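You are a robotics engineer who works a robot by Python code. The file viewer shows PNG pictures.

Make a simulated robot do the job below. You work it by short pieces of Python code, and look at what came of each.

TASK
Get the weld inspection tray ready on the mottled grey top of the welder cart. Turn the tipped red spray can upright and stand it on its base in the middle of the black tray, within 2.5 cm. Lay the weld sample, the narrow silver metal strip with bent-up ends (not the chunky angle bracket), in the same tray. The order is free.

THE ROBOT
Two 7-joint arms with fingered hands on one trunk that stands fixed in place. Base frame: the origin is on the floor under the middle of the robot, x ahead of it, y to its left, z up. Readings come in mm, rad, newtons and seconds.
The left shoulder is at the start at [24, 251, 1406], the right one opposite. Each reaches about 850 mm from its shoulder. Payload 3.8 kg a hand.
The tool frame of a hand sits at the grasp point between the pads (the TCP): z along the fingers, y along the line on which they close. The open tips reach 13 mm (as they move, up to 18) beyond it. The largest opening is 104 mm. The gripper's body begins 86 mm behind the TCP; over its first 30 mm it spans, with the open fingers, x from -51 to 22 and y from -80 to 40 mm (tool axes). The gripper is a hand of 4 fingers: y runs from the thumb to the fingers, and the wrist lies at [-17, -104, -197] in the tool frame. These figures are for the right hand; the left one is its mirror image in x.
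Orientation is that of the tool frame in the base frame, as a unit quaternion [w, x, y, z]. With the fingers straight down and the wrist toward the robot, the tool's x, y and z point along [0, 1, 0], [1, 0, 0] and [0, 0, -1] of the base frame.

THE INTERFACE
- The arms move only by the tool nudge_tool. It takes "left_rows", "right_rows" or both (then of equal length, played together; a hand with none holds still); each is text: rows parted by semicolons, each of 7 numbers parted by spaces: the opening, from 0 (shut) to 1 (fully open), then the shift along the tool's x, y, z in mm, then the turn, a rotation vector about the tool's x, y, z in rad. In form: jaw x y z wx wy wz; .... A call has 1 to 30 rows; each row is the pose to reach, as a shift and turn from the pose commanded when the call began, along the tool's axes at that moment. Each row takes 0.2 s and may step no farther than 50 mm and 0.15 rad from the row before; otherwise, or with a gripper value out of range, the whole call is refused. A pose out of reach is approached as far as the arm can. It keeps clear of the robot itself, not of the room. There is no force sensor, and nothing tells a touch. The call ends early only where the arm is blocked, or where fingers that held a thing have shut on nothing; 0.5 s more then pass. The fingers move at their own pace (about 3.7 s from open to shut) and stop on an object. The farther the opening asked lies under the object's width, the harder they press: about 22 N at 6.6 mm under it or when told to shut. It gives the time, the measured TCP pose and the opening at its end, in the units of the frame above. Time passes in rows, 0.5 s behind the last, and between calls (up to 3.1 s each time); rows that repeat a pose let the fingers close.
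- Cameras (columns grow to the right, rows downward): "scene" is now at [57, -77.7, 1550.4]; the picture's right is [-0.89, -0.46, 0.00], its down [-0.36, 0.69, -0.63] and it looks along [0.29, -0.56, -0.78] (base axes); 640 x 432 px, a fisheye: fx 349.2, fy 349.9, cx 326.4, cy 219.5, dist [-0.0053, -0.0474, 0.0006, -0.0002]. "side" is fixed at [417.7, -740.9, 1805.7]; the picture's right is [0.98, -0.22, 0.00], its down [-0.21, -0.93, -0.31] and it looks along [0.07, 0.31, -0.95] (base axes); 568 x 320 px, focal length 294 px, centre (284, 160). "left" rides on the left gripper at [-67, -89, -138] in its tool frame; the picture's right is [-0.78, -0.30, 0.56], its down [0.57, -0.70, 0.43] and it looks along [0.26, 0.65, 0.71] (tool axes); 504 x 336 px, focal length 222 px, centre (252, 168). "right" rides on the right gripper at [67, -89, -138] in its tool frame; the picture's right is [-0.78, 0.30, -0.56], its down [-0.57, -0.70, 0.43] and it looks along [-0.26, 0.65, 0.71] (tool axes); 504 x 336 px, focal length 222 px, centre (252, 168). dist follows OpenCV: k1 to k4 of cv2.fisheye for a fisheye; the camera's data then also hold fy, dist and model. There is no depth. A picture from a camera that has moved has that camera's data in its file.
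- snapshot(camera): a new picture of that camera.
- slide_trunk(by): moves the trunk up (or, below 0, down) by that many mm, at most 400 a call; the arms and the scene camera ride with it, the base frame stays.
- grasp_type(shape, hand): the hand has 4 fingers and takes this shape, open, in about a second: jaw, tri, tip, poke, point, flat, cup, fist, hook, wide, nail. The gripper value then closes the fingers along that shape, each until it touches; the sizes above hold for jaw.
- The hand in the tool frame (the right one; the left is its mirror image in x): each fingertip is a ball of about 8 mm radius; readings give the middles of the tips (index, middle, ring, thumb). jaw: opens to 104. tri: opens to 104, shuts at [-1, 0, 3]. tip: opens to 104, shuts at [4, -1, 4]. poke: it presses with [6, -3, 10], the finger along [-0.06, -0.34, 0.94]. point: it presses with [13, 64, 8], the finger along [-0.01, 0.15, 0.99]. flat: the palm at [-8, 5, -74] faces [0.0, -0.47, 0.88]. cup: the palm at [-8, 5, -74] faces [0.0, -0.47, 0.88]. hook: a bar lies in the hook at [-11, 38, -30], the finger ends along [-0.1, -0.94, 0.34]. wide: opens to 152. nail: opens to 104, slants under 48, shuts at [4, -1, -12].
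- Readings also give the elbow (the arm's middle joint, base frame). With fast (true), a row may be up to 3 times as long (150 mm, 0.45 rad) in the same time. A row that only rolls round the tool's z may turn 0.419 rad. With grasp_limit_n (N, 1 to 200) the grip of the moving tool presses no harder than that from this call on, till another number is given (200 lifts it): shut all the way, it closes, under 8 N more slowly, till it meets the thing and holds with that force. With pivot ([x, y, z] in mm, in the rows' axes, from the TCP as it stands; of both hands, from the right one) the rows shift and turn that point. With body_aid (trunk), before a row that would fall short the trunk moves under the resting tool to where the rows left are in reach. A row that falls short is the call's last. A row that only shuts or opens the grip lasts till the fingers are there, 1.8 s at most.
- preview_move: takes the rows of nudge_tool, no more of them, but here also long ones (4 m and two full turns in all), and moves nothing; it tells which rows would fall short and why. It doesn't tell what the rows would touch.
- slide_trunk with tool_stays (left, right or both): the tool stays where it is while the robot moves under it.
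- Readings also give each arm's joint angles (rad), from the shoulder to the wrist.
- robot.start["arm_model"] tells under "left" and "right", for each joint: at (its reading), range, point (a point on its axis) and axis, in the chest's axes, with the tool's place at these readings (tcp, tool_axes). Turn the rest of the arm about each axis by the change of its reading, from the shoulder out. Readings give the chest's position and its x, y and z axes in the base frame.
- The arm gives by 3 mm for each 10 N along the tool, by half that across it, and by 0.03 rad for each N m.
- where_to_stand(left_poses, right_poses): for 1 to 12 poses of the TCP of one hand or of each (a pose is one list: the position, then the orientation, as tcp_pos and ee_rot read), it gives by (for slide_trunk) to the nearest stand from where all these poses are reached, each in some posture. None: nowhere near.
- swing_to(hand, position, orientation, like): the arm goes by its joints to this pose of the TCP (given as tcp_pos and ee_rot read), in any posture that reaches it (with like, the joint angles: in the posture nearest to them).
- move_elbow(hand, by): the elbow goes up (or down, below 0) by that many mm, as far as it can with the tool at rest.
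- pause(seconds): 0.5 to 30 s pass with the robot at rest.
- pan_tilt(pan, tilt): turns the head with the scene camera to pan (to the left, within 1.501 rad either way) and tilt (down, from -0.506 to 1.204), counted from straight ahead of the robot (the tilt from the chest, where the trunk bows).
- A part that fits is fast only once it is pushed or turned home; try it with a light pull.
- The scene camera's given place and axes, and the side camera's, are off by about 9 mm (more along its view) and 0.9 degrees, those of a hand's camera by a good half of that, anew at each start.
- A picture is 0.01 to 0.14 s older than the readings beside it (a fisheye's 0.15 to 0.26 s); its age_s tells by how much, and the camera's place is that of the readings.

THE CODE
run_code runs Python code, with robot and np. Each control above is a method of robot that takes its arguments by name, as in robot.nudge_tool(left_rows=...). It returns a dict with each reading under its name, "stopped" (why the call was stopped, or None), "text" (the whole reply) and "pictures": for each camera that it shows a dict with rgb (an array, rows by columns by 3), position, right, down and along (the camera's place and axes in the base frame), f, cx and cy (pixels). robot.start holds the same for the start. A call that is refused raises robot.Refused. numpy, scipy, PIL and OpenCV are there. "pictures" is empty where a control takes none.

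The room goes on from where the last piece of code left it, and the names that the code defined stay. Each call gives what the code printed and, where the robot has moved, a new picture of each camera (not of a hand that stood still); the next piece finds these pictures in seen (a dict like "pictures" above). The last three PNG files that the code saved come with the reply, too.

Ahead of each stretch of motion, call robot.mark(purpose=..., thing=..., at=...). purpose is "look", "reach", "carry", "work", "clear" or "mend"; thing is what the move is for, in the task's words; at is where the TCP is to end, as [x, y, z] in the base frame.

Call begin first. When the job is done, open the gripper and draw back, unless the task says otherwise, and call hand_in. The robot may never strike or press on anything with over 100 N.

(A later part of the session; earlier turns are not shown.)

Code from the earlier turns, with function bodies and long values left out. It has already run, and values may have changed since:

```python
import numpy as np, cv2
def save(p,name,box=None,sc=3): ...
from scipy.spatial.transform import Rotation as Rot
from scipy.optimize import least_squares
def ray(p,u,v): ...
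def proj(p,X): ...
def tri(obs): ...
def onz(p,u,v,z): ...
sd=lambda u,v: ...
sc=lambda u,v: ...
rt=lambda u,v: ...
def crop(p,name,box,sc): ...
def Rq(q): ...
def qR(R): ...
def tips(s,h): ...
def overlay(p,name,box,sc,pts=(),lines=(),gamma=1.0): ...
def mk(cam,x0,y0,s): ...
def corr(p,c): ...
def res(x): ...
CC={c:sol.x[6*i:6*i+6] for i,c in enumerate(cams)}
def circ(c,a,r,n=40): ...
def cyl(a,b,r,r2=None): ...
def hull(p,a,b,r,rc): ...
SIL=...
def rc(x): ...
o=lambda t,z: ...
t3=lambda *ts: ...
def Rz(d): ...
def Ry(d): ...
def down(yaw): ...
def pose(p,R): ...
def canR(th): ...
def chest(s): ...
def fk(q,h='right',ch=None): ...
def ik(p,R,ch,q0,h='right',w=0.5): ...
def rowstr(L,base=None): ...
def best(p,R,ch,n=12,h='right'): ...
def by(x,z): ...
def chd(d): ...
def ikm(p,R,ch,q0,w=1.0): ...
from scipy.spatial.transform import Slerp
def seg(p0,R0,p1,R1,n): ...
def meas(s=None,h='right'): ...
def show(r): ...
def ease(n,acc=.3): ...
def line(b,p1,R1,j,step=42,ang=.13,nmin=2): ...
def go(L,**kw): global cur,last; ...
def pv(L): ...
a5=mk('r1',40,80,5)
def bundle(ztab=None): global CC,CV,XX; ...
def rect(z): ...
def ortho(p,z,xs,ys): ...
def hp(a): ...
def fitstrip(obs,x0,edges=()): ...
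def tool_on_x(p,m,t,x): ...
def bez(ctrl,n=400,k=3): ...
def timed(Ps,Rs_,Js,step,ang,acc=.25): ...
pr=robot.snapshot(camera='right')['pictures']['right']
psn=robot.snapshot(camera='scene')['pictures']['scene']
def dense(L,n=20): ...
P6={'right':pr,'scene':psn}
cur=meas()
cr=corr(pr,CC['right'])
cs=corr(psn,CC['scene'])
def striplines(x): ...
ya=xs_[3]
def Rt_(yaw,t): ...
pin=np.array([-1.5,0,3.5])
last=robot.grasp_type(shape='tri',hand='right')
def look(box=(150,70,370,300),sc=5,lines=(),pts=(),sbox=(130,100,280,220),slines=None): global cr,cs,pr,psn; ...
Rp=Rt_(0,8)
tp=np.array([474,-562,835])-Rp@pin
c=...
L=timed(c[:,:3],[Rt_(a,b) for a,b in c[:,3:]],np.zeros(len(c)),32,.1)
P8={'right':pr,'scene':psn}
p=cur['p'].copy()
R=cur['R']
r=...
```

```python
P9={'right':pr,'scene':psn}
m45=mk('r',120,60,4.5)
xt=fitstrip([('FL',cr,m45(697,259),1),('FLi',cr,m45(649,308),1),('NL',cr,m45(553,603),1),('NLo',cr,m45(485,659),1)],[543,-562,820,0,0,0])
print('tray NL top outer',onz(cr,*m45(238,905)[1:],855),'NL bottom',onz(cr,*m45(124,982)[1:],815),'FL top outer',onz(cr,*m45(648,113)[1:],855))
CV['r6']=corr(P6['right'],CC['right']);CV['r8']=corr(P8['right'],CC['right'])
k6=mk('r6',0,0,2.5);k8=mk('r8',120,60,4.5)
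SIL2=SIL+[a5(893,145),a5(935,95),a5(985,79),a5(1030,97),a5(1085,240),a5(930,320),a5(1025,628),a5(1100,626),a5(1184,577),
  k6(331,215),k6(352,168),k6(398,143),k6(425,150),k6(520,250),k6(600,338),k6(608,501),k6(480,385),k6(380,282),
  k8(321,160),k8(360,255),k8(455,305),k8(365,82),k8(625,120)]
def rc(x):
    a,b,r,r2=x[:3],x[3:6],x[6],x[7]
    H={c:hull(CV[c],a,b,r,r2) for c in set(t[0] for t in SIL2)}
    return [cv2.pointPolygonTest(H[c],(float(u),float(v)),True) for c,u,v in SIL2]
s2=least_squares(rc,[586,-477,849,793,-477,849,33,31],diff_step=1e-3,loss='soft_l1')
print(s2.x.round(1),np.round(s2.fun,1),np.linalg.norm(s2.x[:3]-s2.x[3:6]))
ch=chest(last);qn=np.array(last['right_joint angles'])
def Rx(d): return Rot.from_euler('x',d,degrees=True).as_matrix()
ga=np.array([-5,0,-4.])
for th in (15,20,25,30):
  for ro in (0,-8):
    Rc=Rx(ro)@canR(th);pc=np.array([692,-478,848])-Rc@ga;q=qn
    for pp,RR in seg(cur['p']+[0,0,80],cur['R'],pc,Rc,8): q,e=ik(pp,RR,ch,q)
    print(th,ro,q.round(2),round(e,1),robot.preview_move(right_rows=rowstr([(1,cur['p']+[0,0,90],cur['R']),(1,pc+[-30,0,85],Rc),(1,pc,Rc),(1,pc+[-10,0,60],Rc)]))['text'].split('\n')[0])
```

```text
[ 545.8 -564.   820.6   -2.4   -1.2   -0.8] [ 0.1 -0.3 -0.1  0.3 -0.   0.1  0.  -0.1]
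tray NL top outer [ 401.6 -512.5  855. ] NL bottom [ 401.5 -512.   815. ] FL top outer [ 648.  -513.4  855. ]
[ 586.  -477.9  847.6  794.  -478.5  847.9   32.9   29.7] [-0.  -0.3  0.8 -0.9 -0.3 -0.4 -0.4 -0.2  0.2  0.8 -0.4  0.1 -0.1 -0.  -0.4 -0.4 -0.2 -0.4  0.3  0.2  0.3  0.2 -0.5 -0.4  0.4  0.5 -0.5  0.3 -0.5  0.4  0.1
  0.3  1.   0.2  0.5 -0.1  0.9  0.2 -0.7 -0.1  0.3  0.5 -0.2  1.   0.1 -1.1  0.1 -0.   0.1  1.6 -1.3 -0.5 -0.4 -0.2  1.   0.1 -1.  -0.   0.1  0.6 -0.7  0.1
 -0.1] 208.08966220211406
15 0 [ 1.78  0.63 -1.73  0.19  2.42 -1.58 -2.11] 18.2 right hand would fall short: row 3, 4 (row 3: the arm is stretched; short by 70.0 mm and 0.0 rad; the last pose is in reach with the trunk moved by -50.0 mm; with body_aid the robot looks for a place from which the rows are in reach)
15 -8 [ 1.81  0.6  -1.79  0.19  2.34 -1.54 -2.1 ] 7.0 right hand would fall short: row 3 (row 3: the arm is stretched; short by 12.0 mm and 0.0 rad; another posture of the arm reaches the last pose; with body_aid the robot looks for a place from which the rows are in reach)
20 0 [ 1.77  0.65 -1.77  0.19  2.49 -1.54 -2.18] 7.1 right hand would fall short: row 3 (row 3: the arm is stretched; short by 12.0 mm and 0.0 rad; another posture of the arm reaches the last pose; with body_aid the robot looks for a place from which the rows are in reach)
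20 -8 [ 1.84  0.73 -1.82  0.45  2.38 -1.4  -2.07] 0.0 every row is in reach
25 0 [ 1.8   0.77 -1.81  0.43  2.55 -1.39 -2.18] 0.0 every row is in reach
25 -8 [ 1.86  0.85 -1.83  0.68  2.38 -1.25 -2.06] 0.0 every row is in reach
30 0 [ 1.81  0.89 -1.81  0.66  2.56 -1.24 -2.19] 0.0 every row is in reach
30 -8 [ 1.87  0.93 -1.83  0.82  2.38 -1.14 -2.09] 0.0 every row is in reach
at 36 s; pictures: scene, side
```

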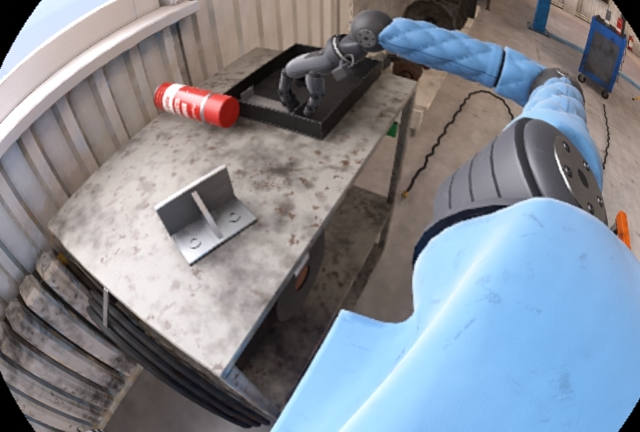

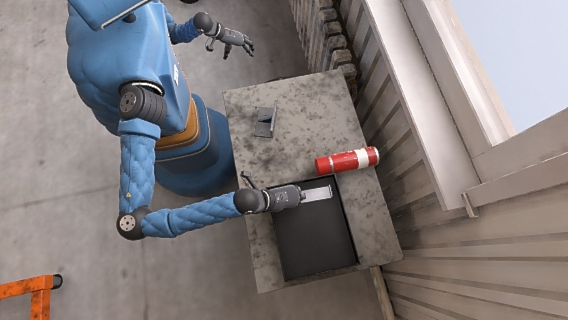

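```python
ga=np.array([-4,0,-2.]);Rc=Rx(-4)@canR(25);G=np.array([692,-478.2,848]);pc=G-Rc@ga;print(pc)
pre=pc+[-22,0,72]
def spath(ctrl,R0,R1,step=36,ang=.14,acc=.2):
    c=bez(ctrl);sl=Slerp([0,1],Rot.from_matrix([R0,R1]))
    return timed(c[:,:3],sl(np.clip(c[:,3],0,1)).as_matrix(),c[:,4],step,ang,acc)
p=cur['p']
L=spath([[*p,0,.18],[p[0],p[1],880,0,.18],[p[0]+5,p[1]+3,935,.05,.3],[570,-520,955,.55,.8],[pre[0]-12,pre[1],950,.95,1],[*pre,1,1]],cur['R'],Rc)
for j,pp,R in L: print(round(j,2),pp.round())
for yw in (-125,-140,-155):
    Rput=Rz(yw)@Ry(90)@Rc;pput=np.array([520,-659,820+102])-Rput@ga
    print(yw,robot.preview_move(right_rows=rowstr(L[1::2]+[(1,pc,Rc),(1,pc+[-10,0,70],Rc),(1,pput+[0,0,75],Rput),(1,pput,Rput),(1,pput-Rput[:,2]*90,Rput)]))['text'].split('\n')[0])
    q,e=ik(pput,Rput,ch,qn);print(q.round(2),round(e,1))
robot.mark(purpose='reach',thing='red spray can',at=[float(a) for a in pc])
r=go(L)
if not r['stopped']: last=robot.grasp_type(shape='jaw',hand='right');show(last)
CAN=cyl([586,-478,848],[794,-478.5,848],33,30)+[circ(G,[1,0,0],33)]
T=tips(last,'right')
look(box=(60,40,400,336),sc=3.5,sbox=(120,0,300,150),lines=CAN+[[t,t+pc-pre] for t in T],pts=T)
```

```text
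[ 689.22000538 -478.44436311  844.50544473]
0.18 [ 474. -560.  847.]
0.19 [ 474. -560.  868.]
0.25 [ 479. -558.  900.]
0.35 [ 492. -552.  924.]
0.44 [ 506. -546.  935.]
0.52 [ 521. -540.  941.]
0.6 [ 536. -533.  946.]
0.67 [ 552. -527.  948.]
0.74 [ 568. -520.  950.]
0.8 [ 584. -512.  951.]
0.85 [ 601. -504.  951.]
0.9 [ 618. -497.  949.]
0.94 [ 635. -489.  946.]
0.98 [ 651. -483.  937.]
1.0 [ 663. -479.  926.]
1.0 [ 667. -478.  917.]
-125 every row is in reach
[ 2.5   1.66 -2.39  1.05  2.81 -0.92 -0.17] 0.0
-140 every row is in reach
[ 2.69  1.93 -2.28  1.4   2.1  -0.67  0.41] 0.0
-155 every row is in reach
[ 2.51  1.99 -2.17  1.67  1.45 -0.45  1.15] 0.0
stopped None t 39.4
right_tcp_pos [667.2, -476.3, 917.2]
right_ee_rot [0.218, -0.008, 0.975, -0.032]
right_finger_gap 101.1
right_fingertips [[11.9, 58.9, 3.4], [-11.2, 58.8, 4.1], [-29.9, -7.0, -53.8], [-0.1, -59.9, 1.2]]
right_joint angles [2.016, 0.965, -1.798, 0.845, 2.346, -1.347, -1.925]
right_elbow [302.3, -499.9, 1092.5]
chest position [85.9, -0.9, 1054.8]
err [-0.   2.1  0.7] [ 0.22 -0.2   0.11]
stopped None t 40.3
right_tcp_pos [668.2, -478.1, 916.6]
right_ee_rot [0.216, -0.006, 0.976, -0.032]
right_finger_gap 102.4
right_fingertips [[11.9, 58.9, 3.4], [-11.2, 58.8, 4.1], [-34.7, 53.9, 3.0], [-0.1, -59.9, 1.2]]
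right_joint angles [2.014, 0.96, -1.796, 0.836, 2.346, -1.351, -1.927]
right_elbow [307.3, -498.0, 1091.1]
chest position [85.9, -0.9, 1054.8]
at 40 s; pictures: scene, right, side, a.png, b.png
```

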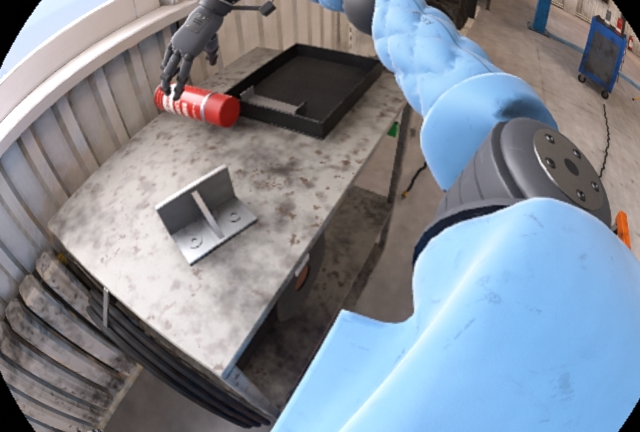

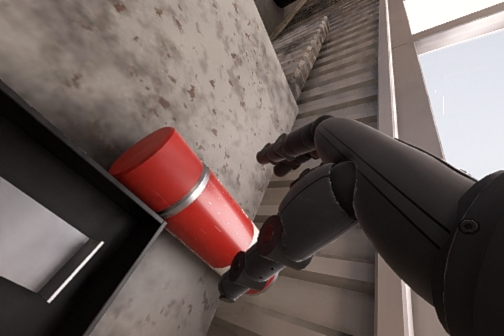

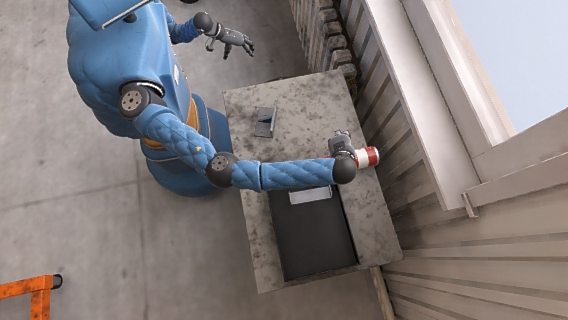

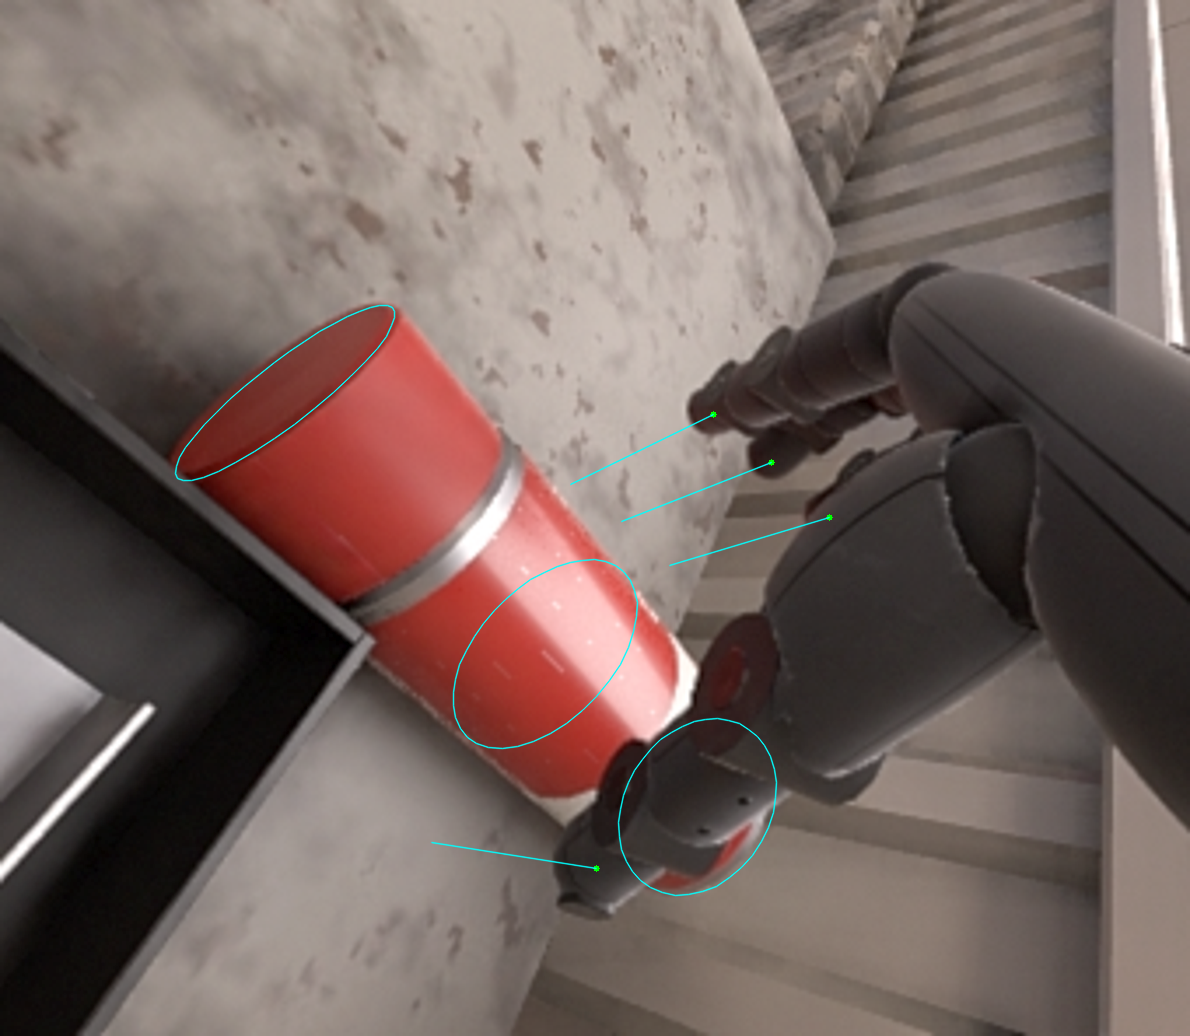

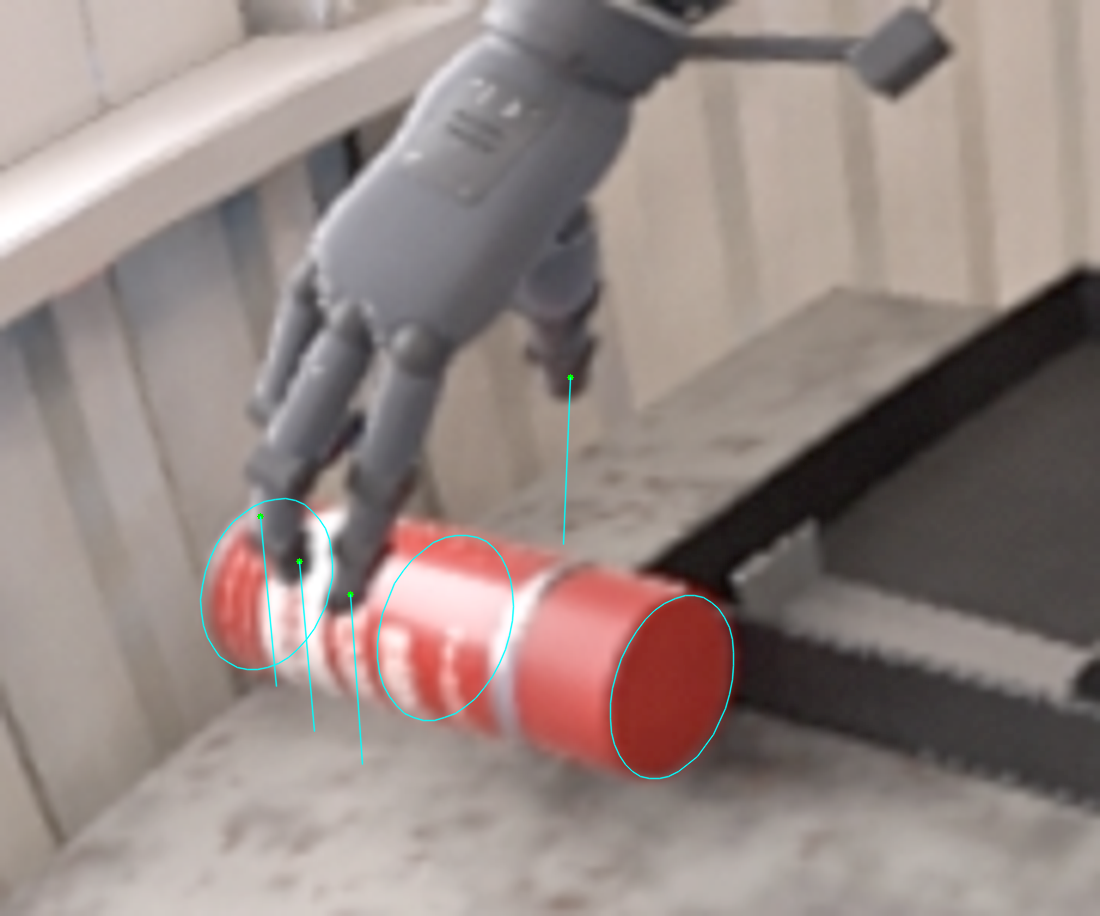

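```python
n35=mk('r',60,40,3.5);print('tray FL',onz(cr,*n35(375,639)[1:],855.5))
G=np.array([697,-478.2,848]);pc=G-Rc@ga
L=line(cur,pc,Rc,.84,step=22)
t=robot.preview_move(right_rows=rowstr(L+[(1,pc+[-5,0,40],Rc)]))['text'];print(t)
assert t.startswith('every row')
robot.mark(purpose='reach',thing='red spray can',at=[float(a) for a in pc])
r=go(L+[(0,pc,Rc)])
T=tips(last,'right');print(T-G,np.linalg.norm((T-G)[:,1:],axis=1))
look(box=(60,40,400,336),sc=3.5,sbox=(120,0,300,150),lines=CAN[:2],pts=T)
```

```text
tray FL [ 638.7 -511.1  855.5]
every row is in reach
right fingertips at the last pose, as now bent (base frame): [[679.0, -420.0, 873.0], [701.0, -418.0, 882.0], [721.0, -422.0, 894.0], [690.0, -537.0, 888.0]]
stopped None t 43.1
right_tcp_pos [693.7, -477.8, 845.3]
right_ee_rot [0.217, -0.007, 0.976, -0.032]
right_finger_gap 55.3
right_fingertips [[10.6, 36.3, 3.9], [-11.0, 39.3, 3.5], [-33.2, 39.8, -0.2], [0.8, -35.0, 2.8]]
right_joint angles [1.848, 0.826, -1.817, 0.593, 2.454, -1.309, -2.101]
right_elbow [342.0, -468.4, 1059.1]
chest position [86.3, -1.0, 1054.8]
err [-0.5  0.6  0.8] [ 0.25 -0.07 -0.01]
[[-11.2407809   36.09873134 -13.08289842]
 [  8.15554301  39.71073528  -3.78472407]
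 [ 26.69650978  41.04058045   8.91346726]
 [ -2.84605501 -34.71324083  -3.27814573]] [38.39636226 39.89068353 41.99737066 34.86768315]
at 43 s; pictures: scene, right, side, a.png, b.png
```

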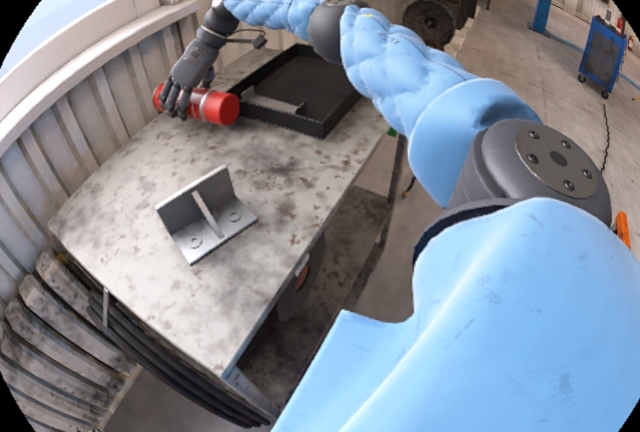

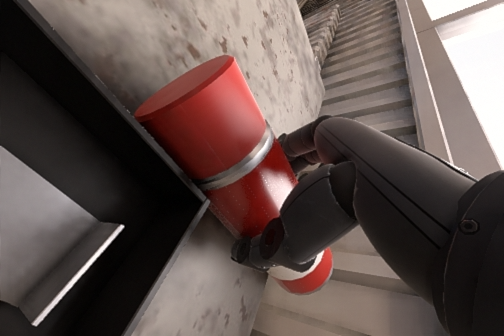

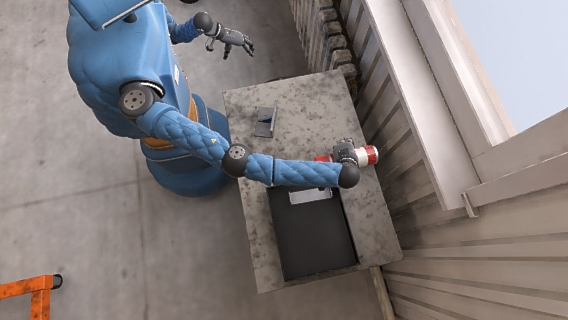

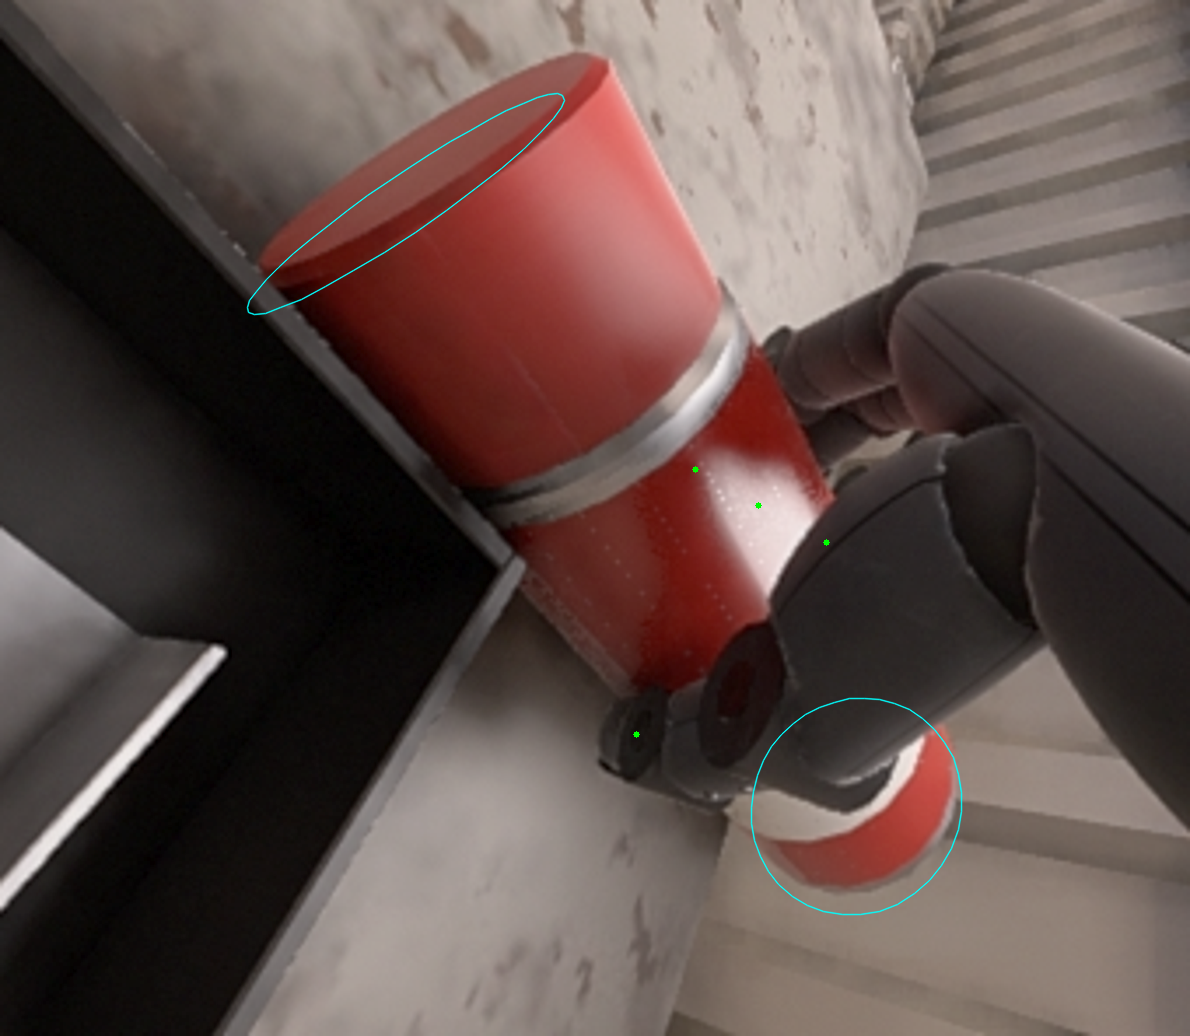

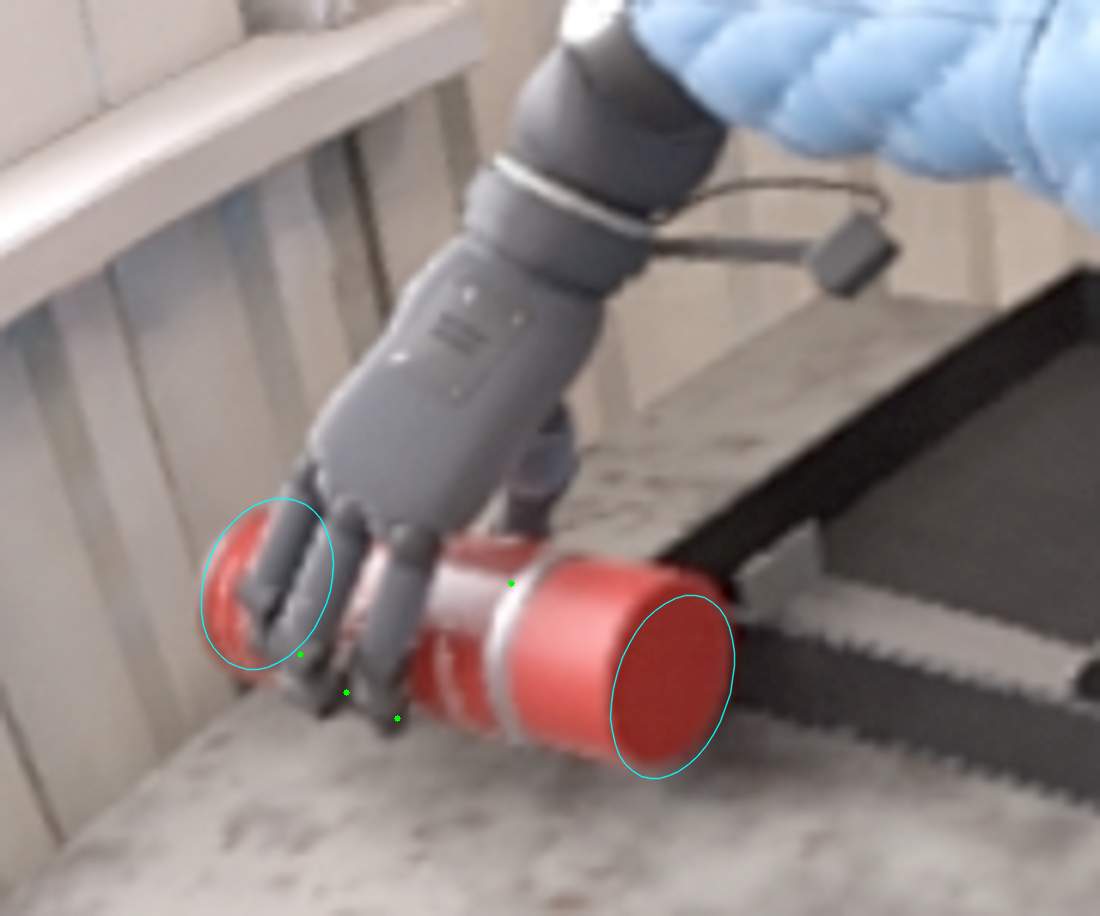

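```python
P10={'right':pr,'scene':psn};S10=last
robot.mark(purpose='carry',thing='red spray can',at=[520,-659,918])
r=go(line(cur,pc+[-14,3,62],Rc,0,step=15))
look(box=(60,20,400,336),sc=3.5,sbox=(120,0,300,150))
```

```text
stopped None t 45.4
right_tcp_pos [680.2, -475.2, 906.7]
right_ee_rot [0.217, -0.008, 0.976, -0.033]
right_finger_gap 54.6
right_fingertips [[10.6, 36.3, 3.9], [-11.0, 39.3, 3.5], [-33.1, 40.5, 1.3], [0.8, -35.0, 2.8]]
right_joint angles [1.981, 0.906, -1.792, 0.749, 2.365, -1.354, -1.963]
right_elbow [322.1, -485.8, 1086.9]
chest position [86.3, -1.2, 1054.8]
err [-0.   0.2  0.2] [ 0.11 -0.07  0.08]
at 45 s; pictures: scene, right, side, a.png, b.png
```

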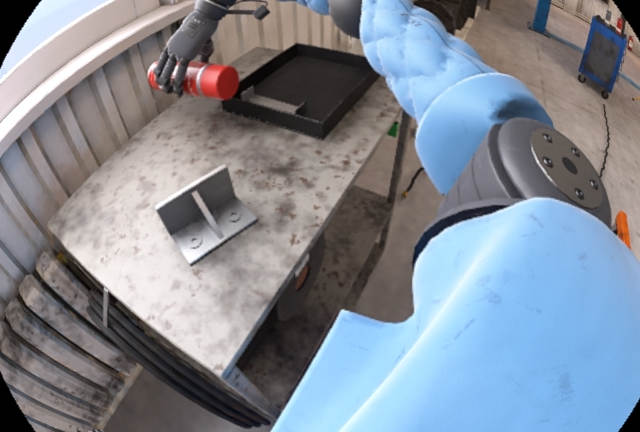

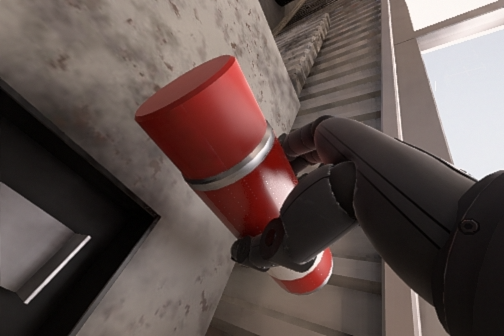

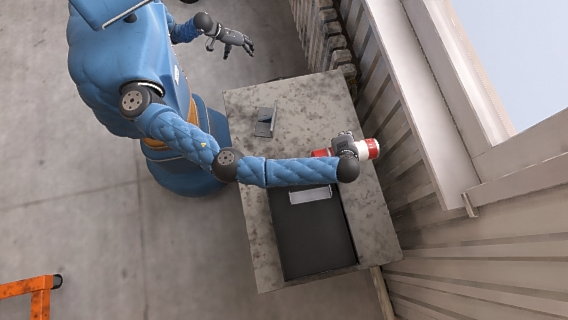

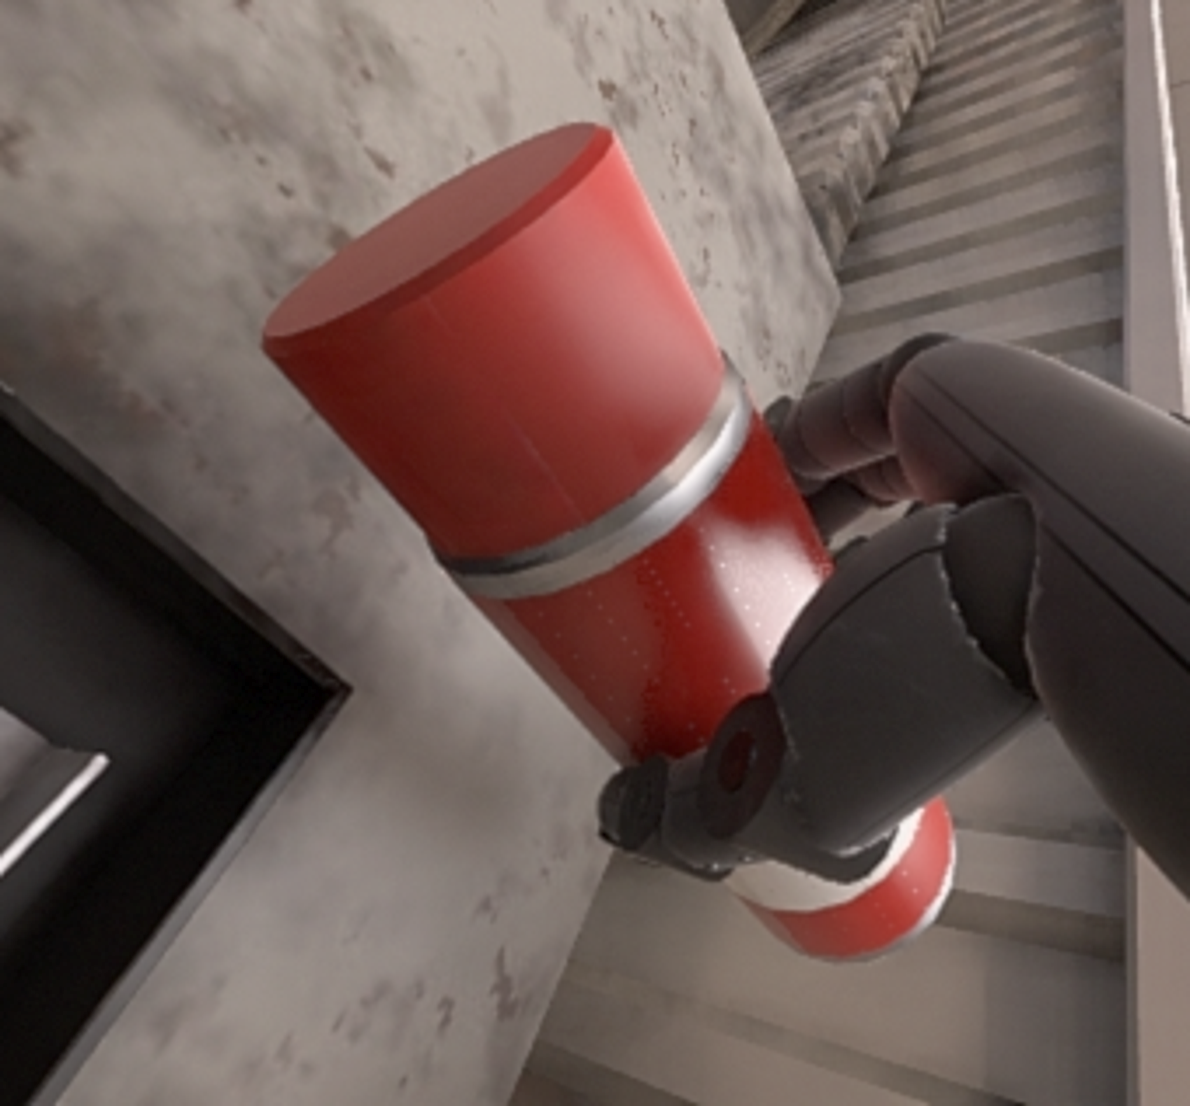

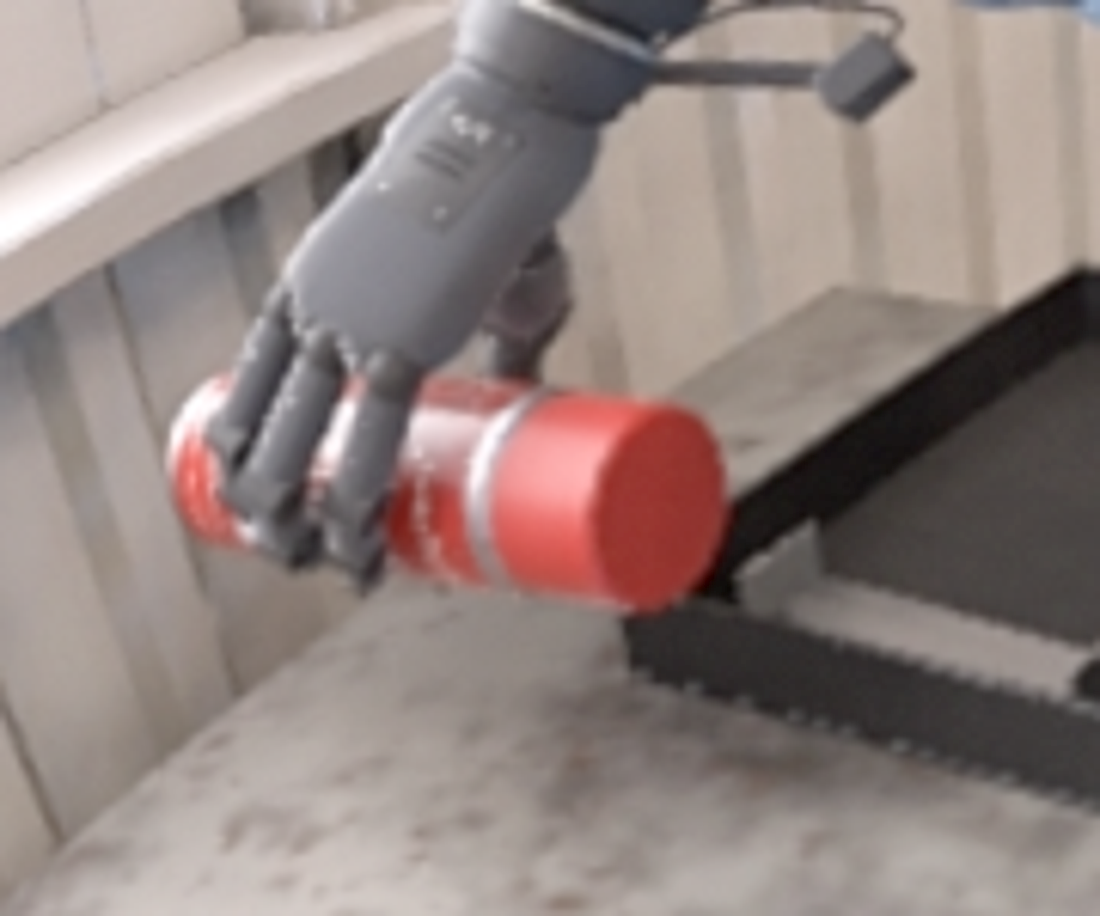

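```python
P11={'right':pr,'scene':psn};S11=last
psd=robot.snapshot(camera='side')['pictures']['side'];cd=corr(psd,CC['side'])
def canparts(a,ax,rc=30.8,rb=32.9,Lc=208):
    return [np.vstack([circ(a,ax,rc-1.8,90),circ(a+ax*2.5,ax,rc,90),circ(a+ax*46,ax,rc,90)]),np.vstack([circ(a+ax*46,ax,rb-1,90),circ(a+ax*53,ax,rb,90),circ(a+ax*(Lc-4),ax,rb,90),circ(a+ax*Lc,ax,rb-1,90)])]
def fitcan(obs,a0,ax0):
    ax0=np.array(ax0,float);u=np.cross(ax0,[.3,.9,.1]);u/=np.linalg.norm(u);v=np.cross(ax0,u)
    def un(x):
        ax=ax0+u*(x[3]-10)/100+v*(x[4]-10)/100;return np.array(a0)+x[:3]-10,ax/np.linalg.norm(ax)
    def f(x):
        a,ax=un(x);parts=canparts(a,ax,x[5]);H={};r=[]
        for p,(c,uu,vv) in obs:
            if id(p) not in H:H[id(p)]=[cv2.convexHull(proj(p,q).astype(np.float32)) for q in parts]
            r.append(max(cv2.pointPolygonTest(h,(float(uu),float(vv)),True) for h in H[id(p)]))
        return r+[(x[5]-30.8)]
    s=least_squares(f,[10,10,10,10,10,30.8],diff_step=3e-3,loss='soft_l1');print(s.x.round(1),np.round(s.fun,1));return un(s.x)
o35=mk('r',60,20,3.5);s61=mk('s',120,0,1100/180)
HS=[(262,345),(280,303),(350,241),(450,176),(530,136),(580,121),(612,130),(660,228),(710,335),(330,425),(410,518),(480,612),(600,742),(780,460),(825,555),(952,830),(955,870),(925,930),(870,958),(820,958),(770,930),(730,888)]
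SS=[(167,460),(180,410),(215,378),(185,520),(225,545),(440,375),(600,394),(670,400),(718,445),(729,500),(695,585),(645,613),(560,598),(430,577)]
a,ax=fitcan([(cr,o35(*t)) for t in HS]+[(cs,s61(*t)) for t in SS],[572,-475,915],[1,0,0])
m=meas();at_=m['R'].T@(a-m['p']);axt=m['R'].T@ax;print(a,ax,a+208*ax,'tool',at_,axt,at_+208*axt)
overlay(cd,'a.png',(290,115,400,190),10,lines=cyl(a,a+208*ax,32,29))
overlay(cr,'b.png',(60,20,400,336),3,lines=cyl(a,a+208*ax,32,29));
```

```text
[ 5.9 11.6 14.5  5.3  9.6 31. ] [-0.4  0.3 -0.3 -0.3 -0.   0.3 -0.4 -0.1  0.4  0.6 -0.1  0.   0.3  0.9  0.9  0.7 -0.3 -0.2  0.6  0.2  0.1 -0.3 -0.8 -1.4 -0.8  0.2  0.6 -0.8 -0.6 -0.8  0.9
  0.5  0.2 -0.3 -0.2  0.7  0.2]
[ 567.90799353 -473.44487969  919.45788421] [ 0.99890293  0.00915365 -0.04592551] [ 775.67980239 -471.54092058  909.90537769] tool [ 96.26546197   1.03086406 -59.22192943] [-0.88563802  0.01095628  0.46424698] [-87.94724556   3.30976978  37.3414434 ]
at 45 s; pictures: a.png, b.png
```

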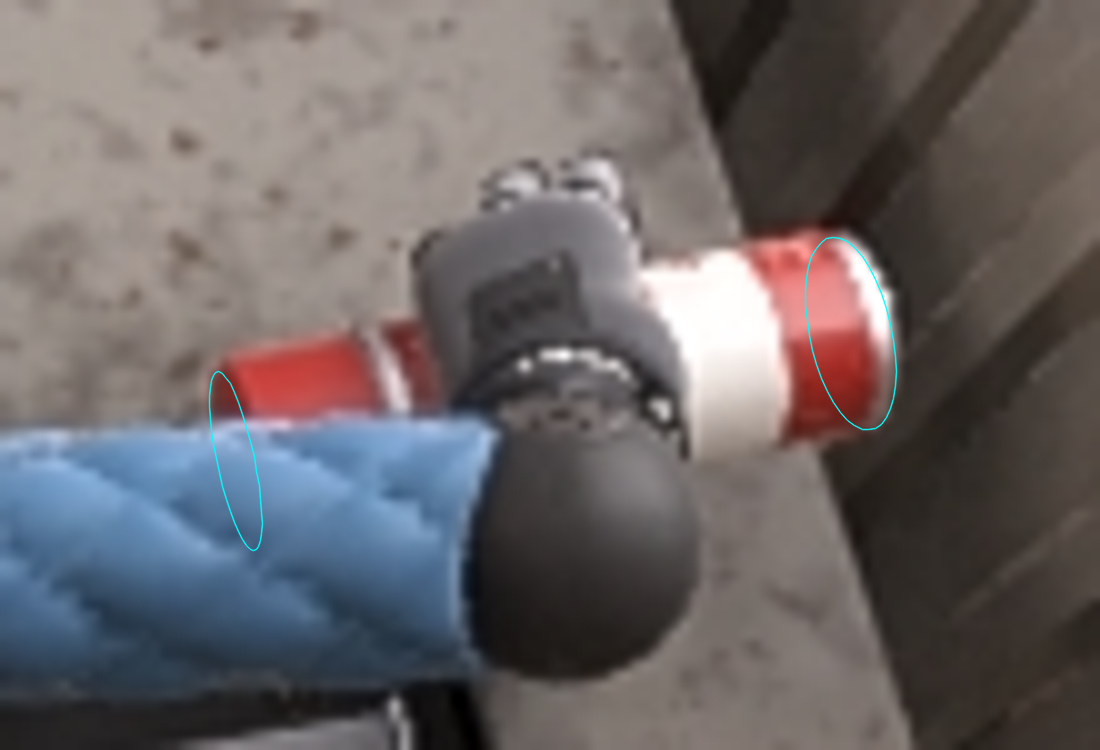

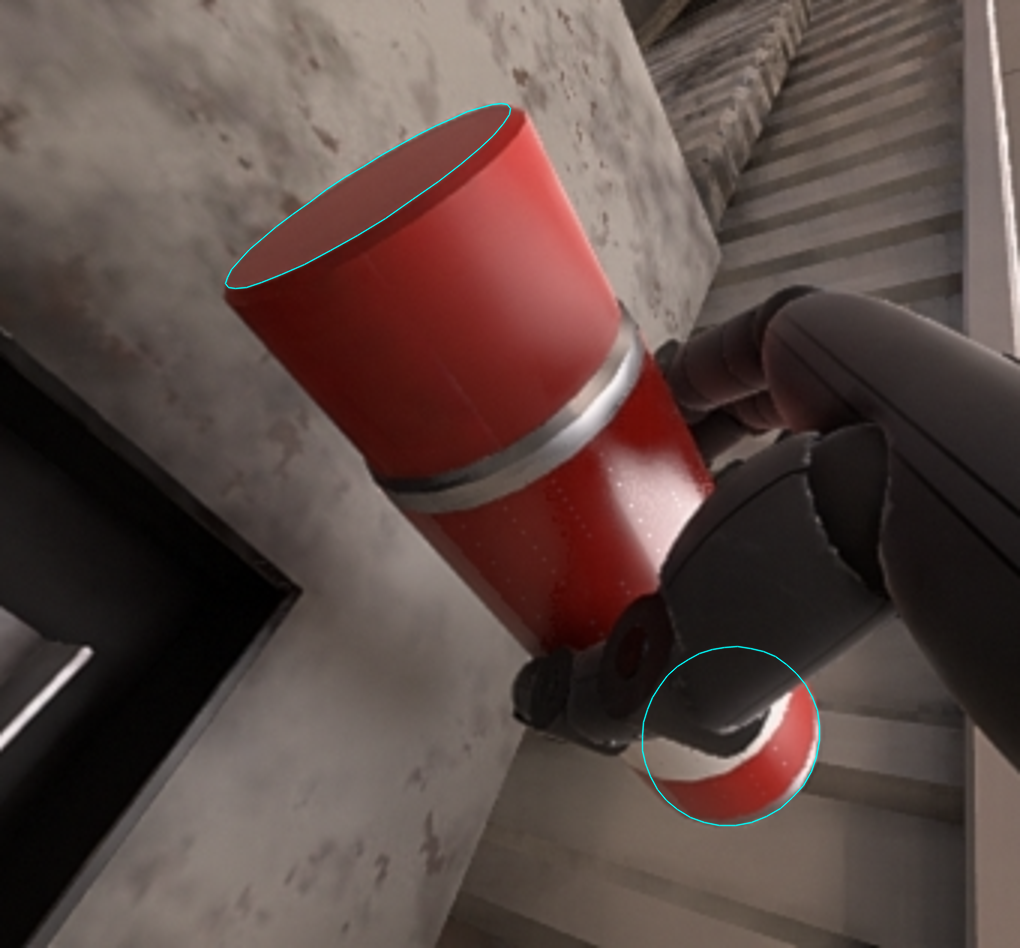

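```python
def upright(R,axt):
    v=R@axt;w=np.cross(v,[0,0,-1.]);return Rot.from_rotvec(w/np.linalg.norm(w)*np.arctan2(np.linalg.norm(w),-v[2])).as_matrix()@R
bt=at_+208*axt;TC=np.array([520,-659,820.])
Rput=upright(Rz(-140)@Ry(90)@Rc,axt);pput=TC-Rput@bt;print(pput,Rput.round(2))
p=cur['p']
L=spath([[*p,0,0],[668,-485,950,.1,0],[615,-545,1005,.5,0],[pput[0]+12,pput[1]+14,1005,.95,0],[pput[0],pput[1],970,1,0],[pput[0],pput[1],pput[2]+20,1,0]],cur['R'],Rput,step=22,ang=.14,acc=.15)
print(len(L))
q=np.array(last['right_joint angles']);ch=chest(last)
for j,pp,R in L:
    pts=np.vstack(canparts(pp+R@at_,R@axt));q,e=ik(pp,R,ch,q);print(pp.round(),pts[pts[:,2].argmin()].round(),q.round(2),round(e,1))
t=robot.preview_move(right_rows=rowstr(L+[(0,pput,Rput)]))['text'];print(t)
assert t.startswith('every row') and min(np.vstack(canparts(pp+R@at_,R@axt))[:,2].min() for j,pp,R in L if pp[1]>-635)>872
robot.mark(purpose='carry',thing='red spray can',at=[float(a) for a in pput])
r=go(L)
m=meas();a=m['p']+m['R']@at_;b=m['p']+m['R']@bt
look(box=(60,20,400,336),sc=3.5,sbox=(210,0,400,150),lines=cyl(a,b,32,29))
```

```text
[ 524.00870269 -651.98120468  915.26133942] [[ 0.34  0.69  0.63]
 [ 0.32 -0.72  0.62]
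 [ 0.89 -0.01 -0.46]]
23
[ 678. -477.  913.] [ 768. -477.  882.] [ 1.98  0.9  -1.79  0.71  2.38 -1.37 -1.95] 0.0
[ 675. -480.  923.] [ 763. -485.  891.] [ 1.99  0.91 -1.78  0.7   2.41 -1.39 -1.89] 0.0
[ 669. -486.  936.] [ 755. -498.  901.] [ 2.    0.93 -1.77  0.68  2.44 -1.4  -1.81] 0.0
[ 662. -493.  948.] [ 745. -513.  908.] [ 2.01  0.97 -1.76  0.68  2.48 -1.4  -1.7 ] 0.0
[ 655. -501.  958.] [ 734. -527.  913.] [ 2.02  1.01 -1.75  0.69  2.52 -1.38 -1.6 ] 0.0
[ 647. -509.  966.] [ 725. -542.  916.] [ 2.02  1.05 -1.75  0.72  2.56 -1.36 -1.49] 0.0
[ 640. -517.  974.] [ 711. -555.  917.] [ 2.03  1.1  -1.74  0.76  2.59 -1.32 -1.38] 0.0
[ 633. -525.  980.] [ 697. -566.  918.] [ 2.03  1.16 -1.74  0.8   2.61 -1.28 -1.27] 0.0
[ 625. -534.  985.] [ 682. -577.  917.] [ 2.04  1.21 -1.75  0.86  2.63 -1.22 -1.16] 0.0
[ 617. -543.  990.] [ 666. -586.  916.] [ 2.05  1.27 -1.75  0.91  2.65 -1.16 -1.04] 0.0
[ 609. -552.  994.] [ 650. -594.  915.] [ 2.06  1.33 -1.76  0.97  2.65 -1.1  -0.92] 0.0
[ 601. -562.  997.] [ 634. -601.  913.] [ 2.08  1.39 -1.77  1.03  2.65 -1.04 -0.8 ] 0.0
[ 592. -572. 1000.] [ 617. -607.  911.] [ 2.09  1.45 -1.77  1.09  2.63 -0.98 -0.67] 0.0
[ 584. -582. 1002.] [ 601. -611.  909.] [ 2.1   1.51 -1.77  1.15  2.61 -0.92 -0.54] 0.0
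[ 575. -592. 1002.] [ 585. -615.  907.] [ 2.11  1.57 -1.77  1.21  2.56 -0.86 -0.39] 0.0
[ 566. -603. 1002.] [ 570. -618.  904.] [ 2.1   1.62 -1.76  1.26  2.51 -0.81 -0.23] 0.0
[ 557. -614. 1000.] [ 555. -621.  902.] [ 2.09  1.67 -1.74  1.32  2.45 -0.76 -0.07] 0.0
[ 547. -625.  997.] [ 540. -623.  898.] [ 2.06  1.72 -1.71  1.36  2.39 -0.71  0.1 ] 0.0
[ 537. -637.  989.] [ 526. -625.  891.] [ 2.02  1.77 -1.69  1.41  2.33 -0.66  0.26] 0.0
[ 528. -647.  973.] [ 514. -628.  877.] [ 1.98  1.81 -1.71  1.44  2.31 -0.61  0.37] 0.0
[ 525. -651.  955.] [ 509. -629.  859.] [ 1.98  1.82 -1.76  1.45  2.35 -0.57  0.35] 0.0
[ 524. -652.  942.] [ 508. -629.  846.] [ 1.99  1.82 -1.8   1.44  2.39 -0.54  0.32] 0.0
[ 524. -652.  935.] [ 520. -691.  840.] [ 2.    1.82 -1.83  1.44  2.41 -0.53  0.29] 0.0
every row is in reach
right fingertips at the last pose, as now bent (base frame): [[555.0, -671.0, 922.0], [549.0, -681.0, 904.0], [541.0, -689.0, 886.0], [502.0, -624.0, 915.0]]
stopped None t 50.5
right_tcp_pos [524.7, -650.2, 936.3]
right_ee_rot [-0.201, 0.793, 0.319, 0.478]
right_finger_gap 53.6
right_fingertips [[9.3, 35.0, 4.1], [-11.0, 39.3, 3.5], [-33.4, 38.4, -0.9], [-0.5, -36.4, 3.0]]
right_joint angles [1.93, 1.824, -1.775, 1.463, 2.431, -0.518, 0.29]
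right_elbow [49.7, -570.1, 1038.2]
chest position [84.6, -2.0, 1053.9]
err [0.7 1.8 1. ] [0.22 0.01 0.32]
at 50 s; pictures: scene, right, side, a.png, b.png
```

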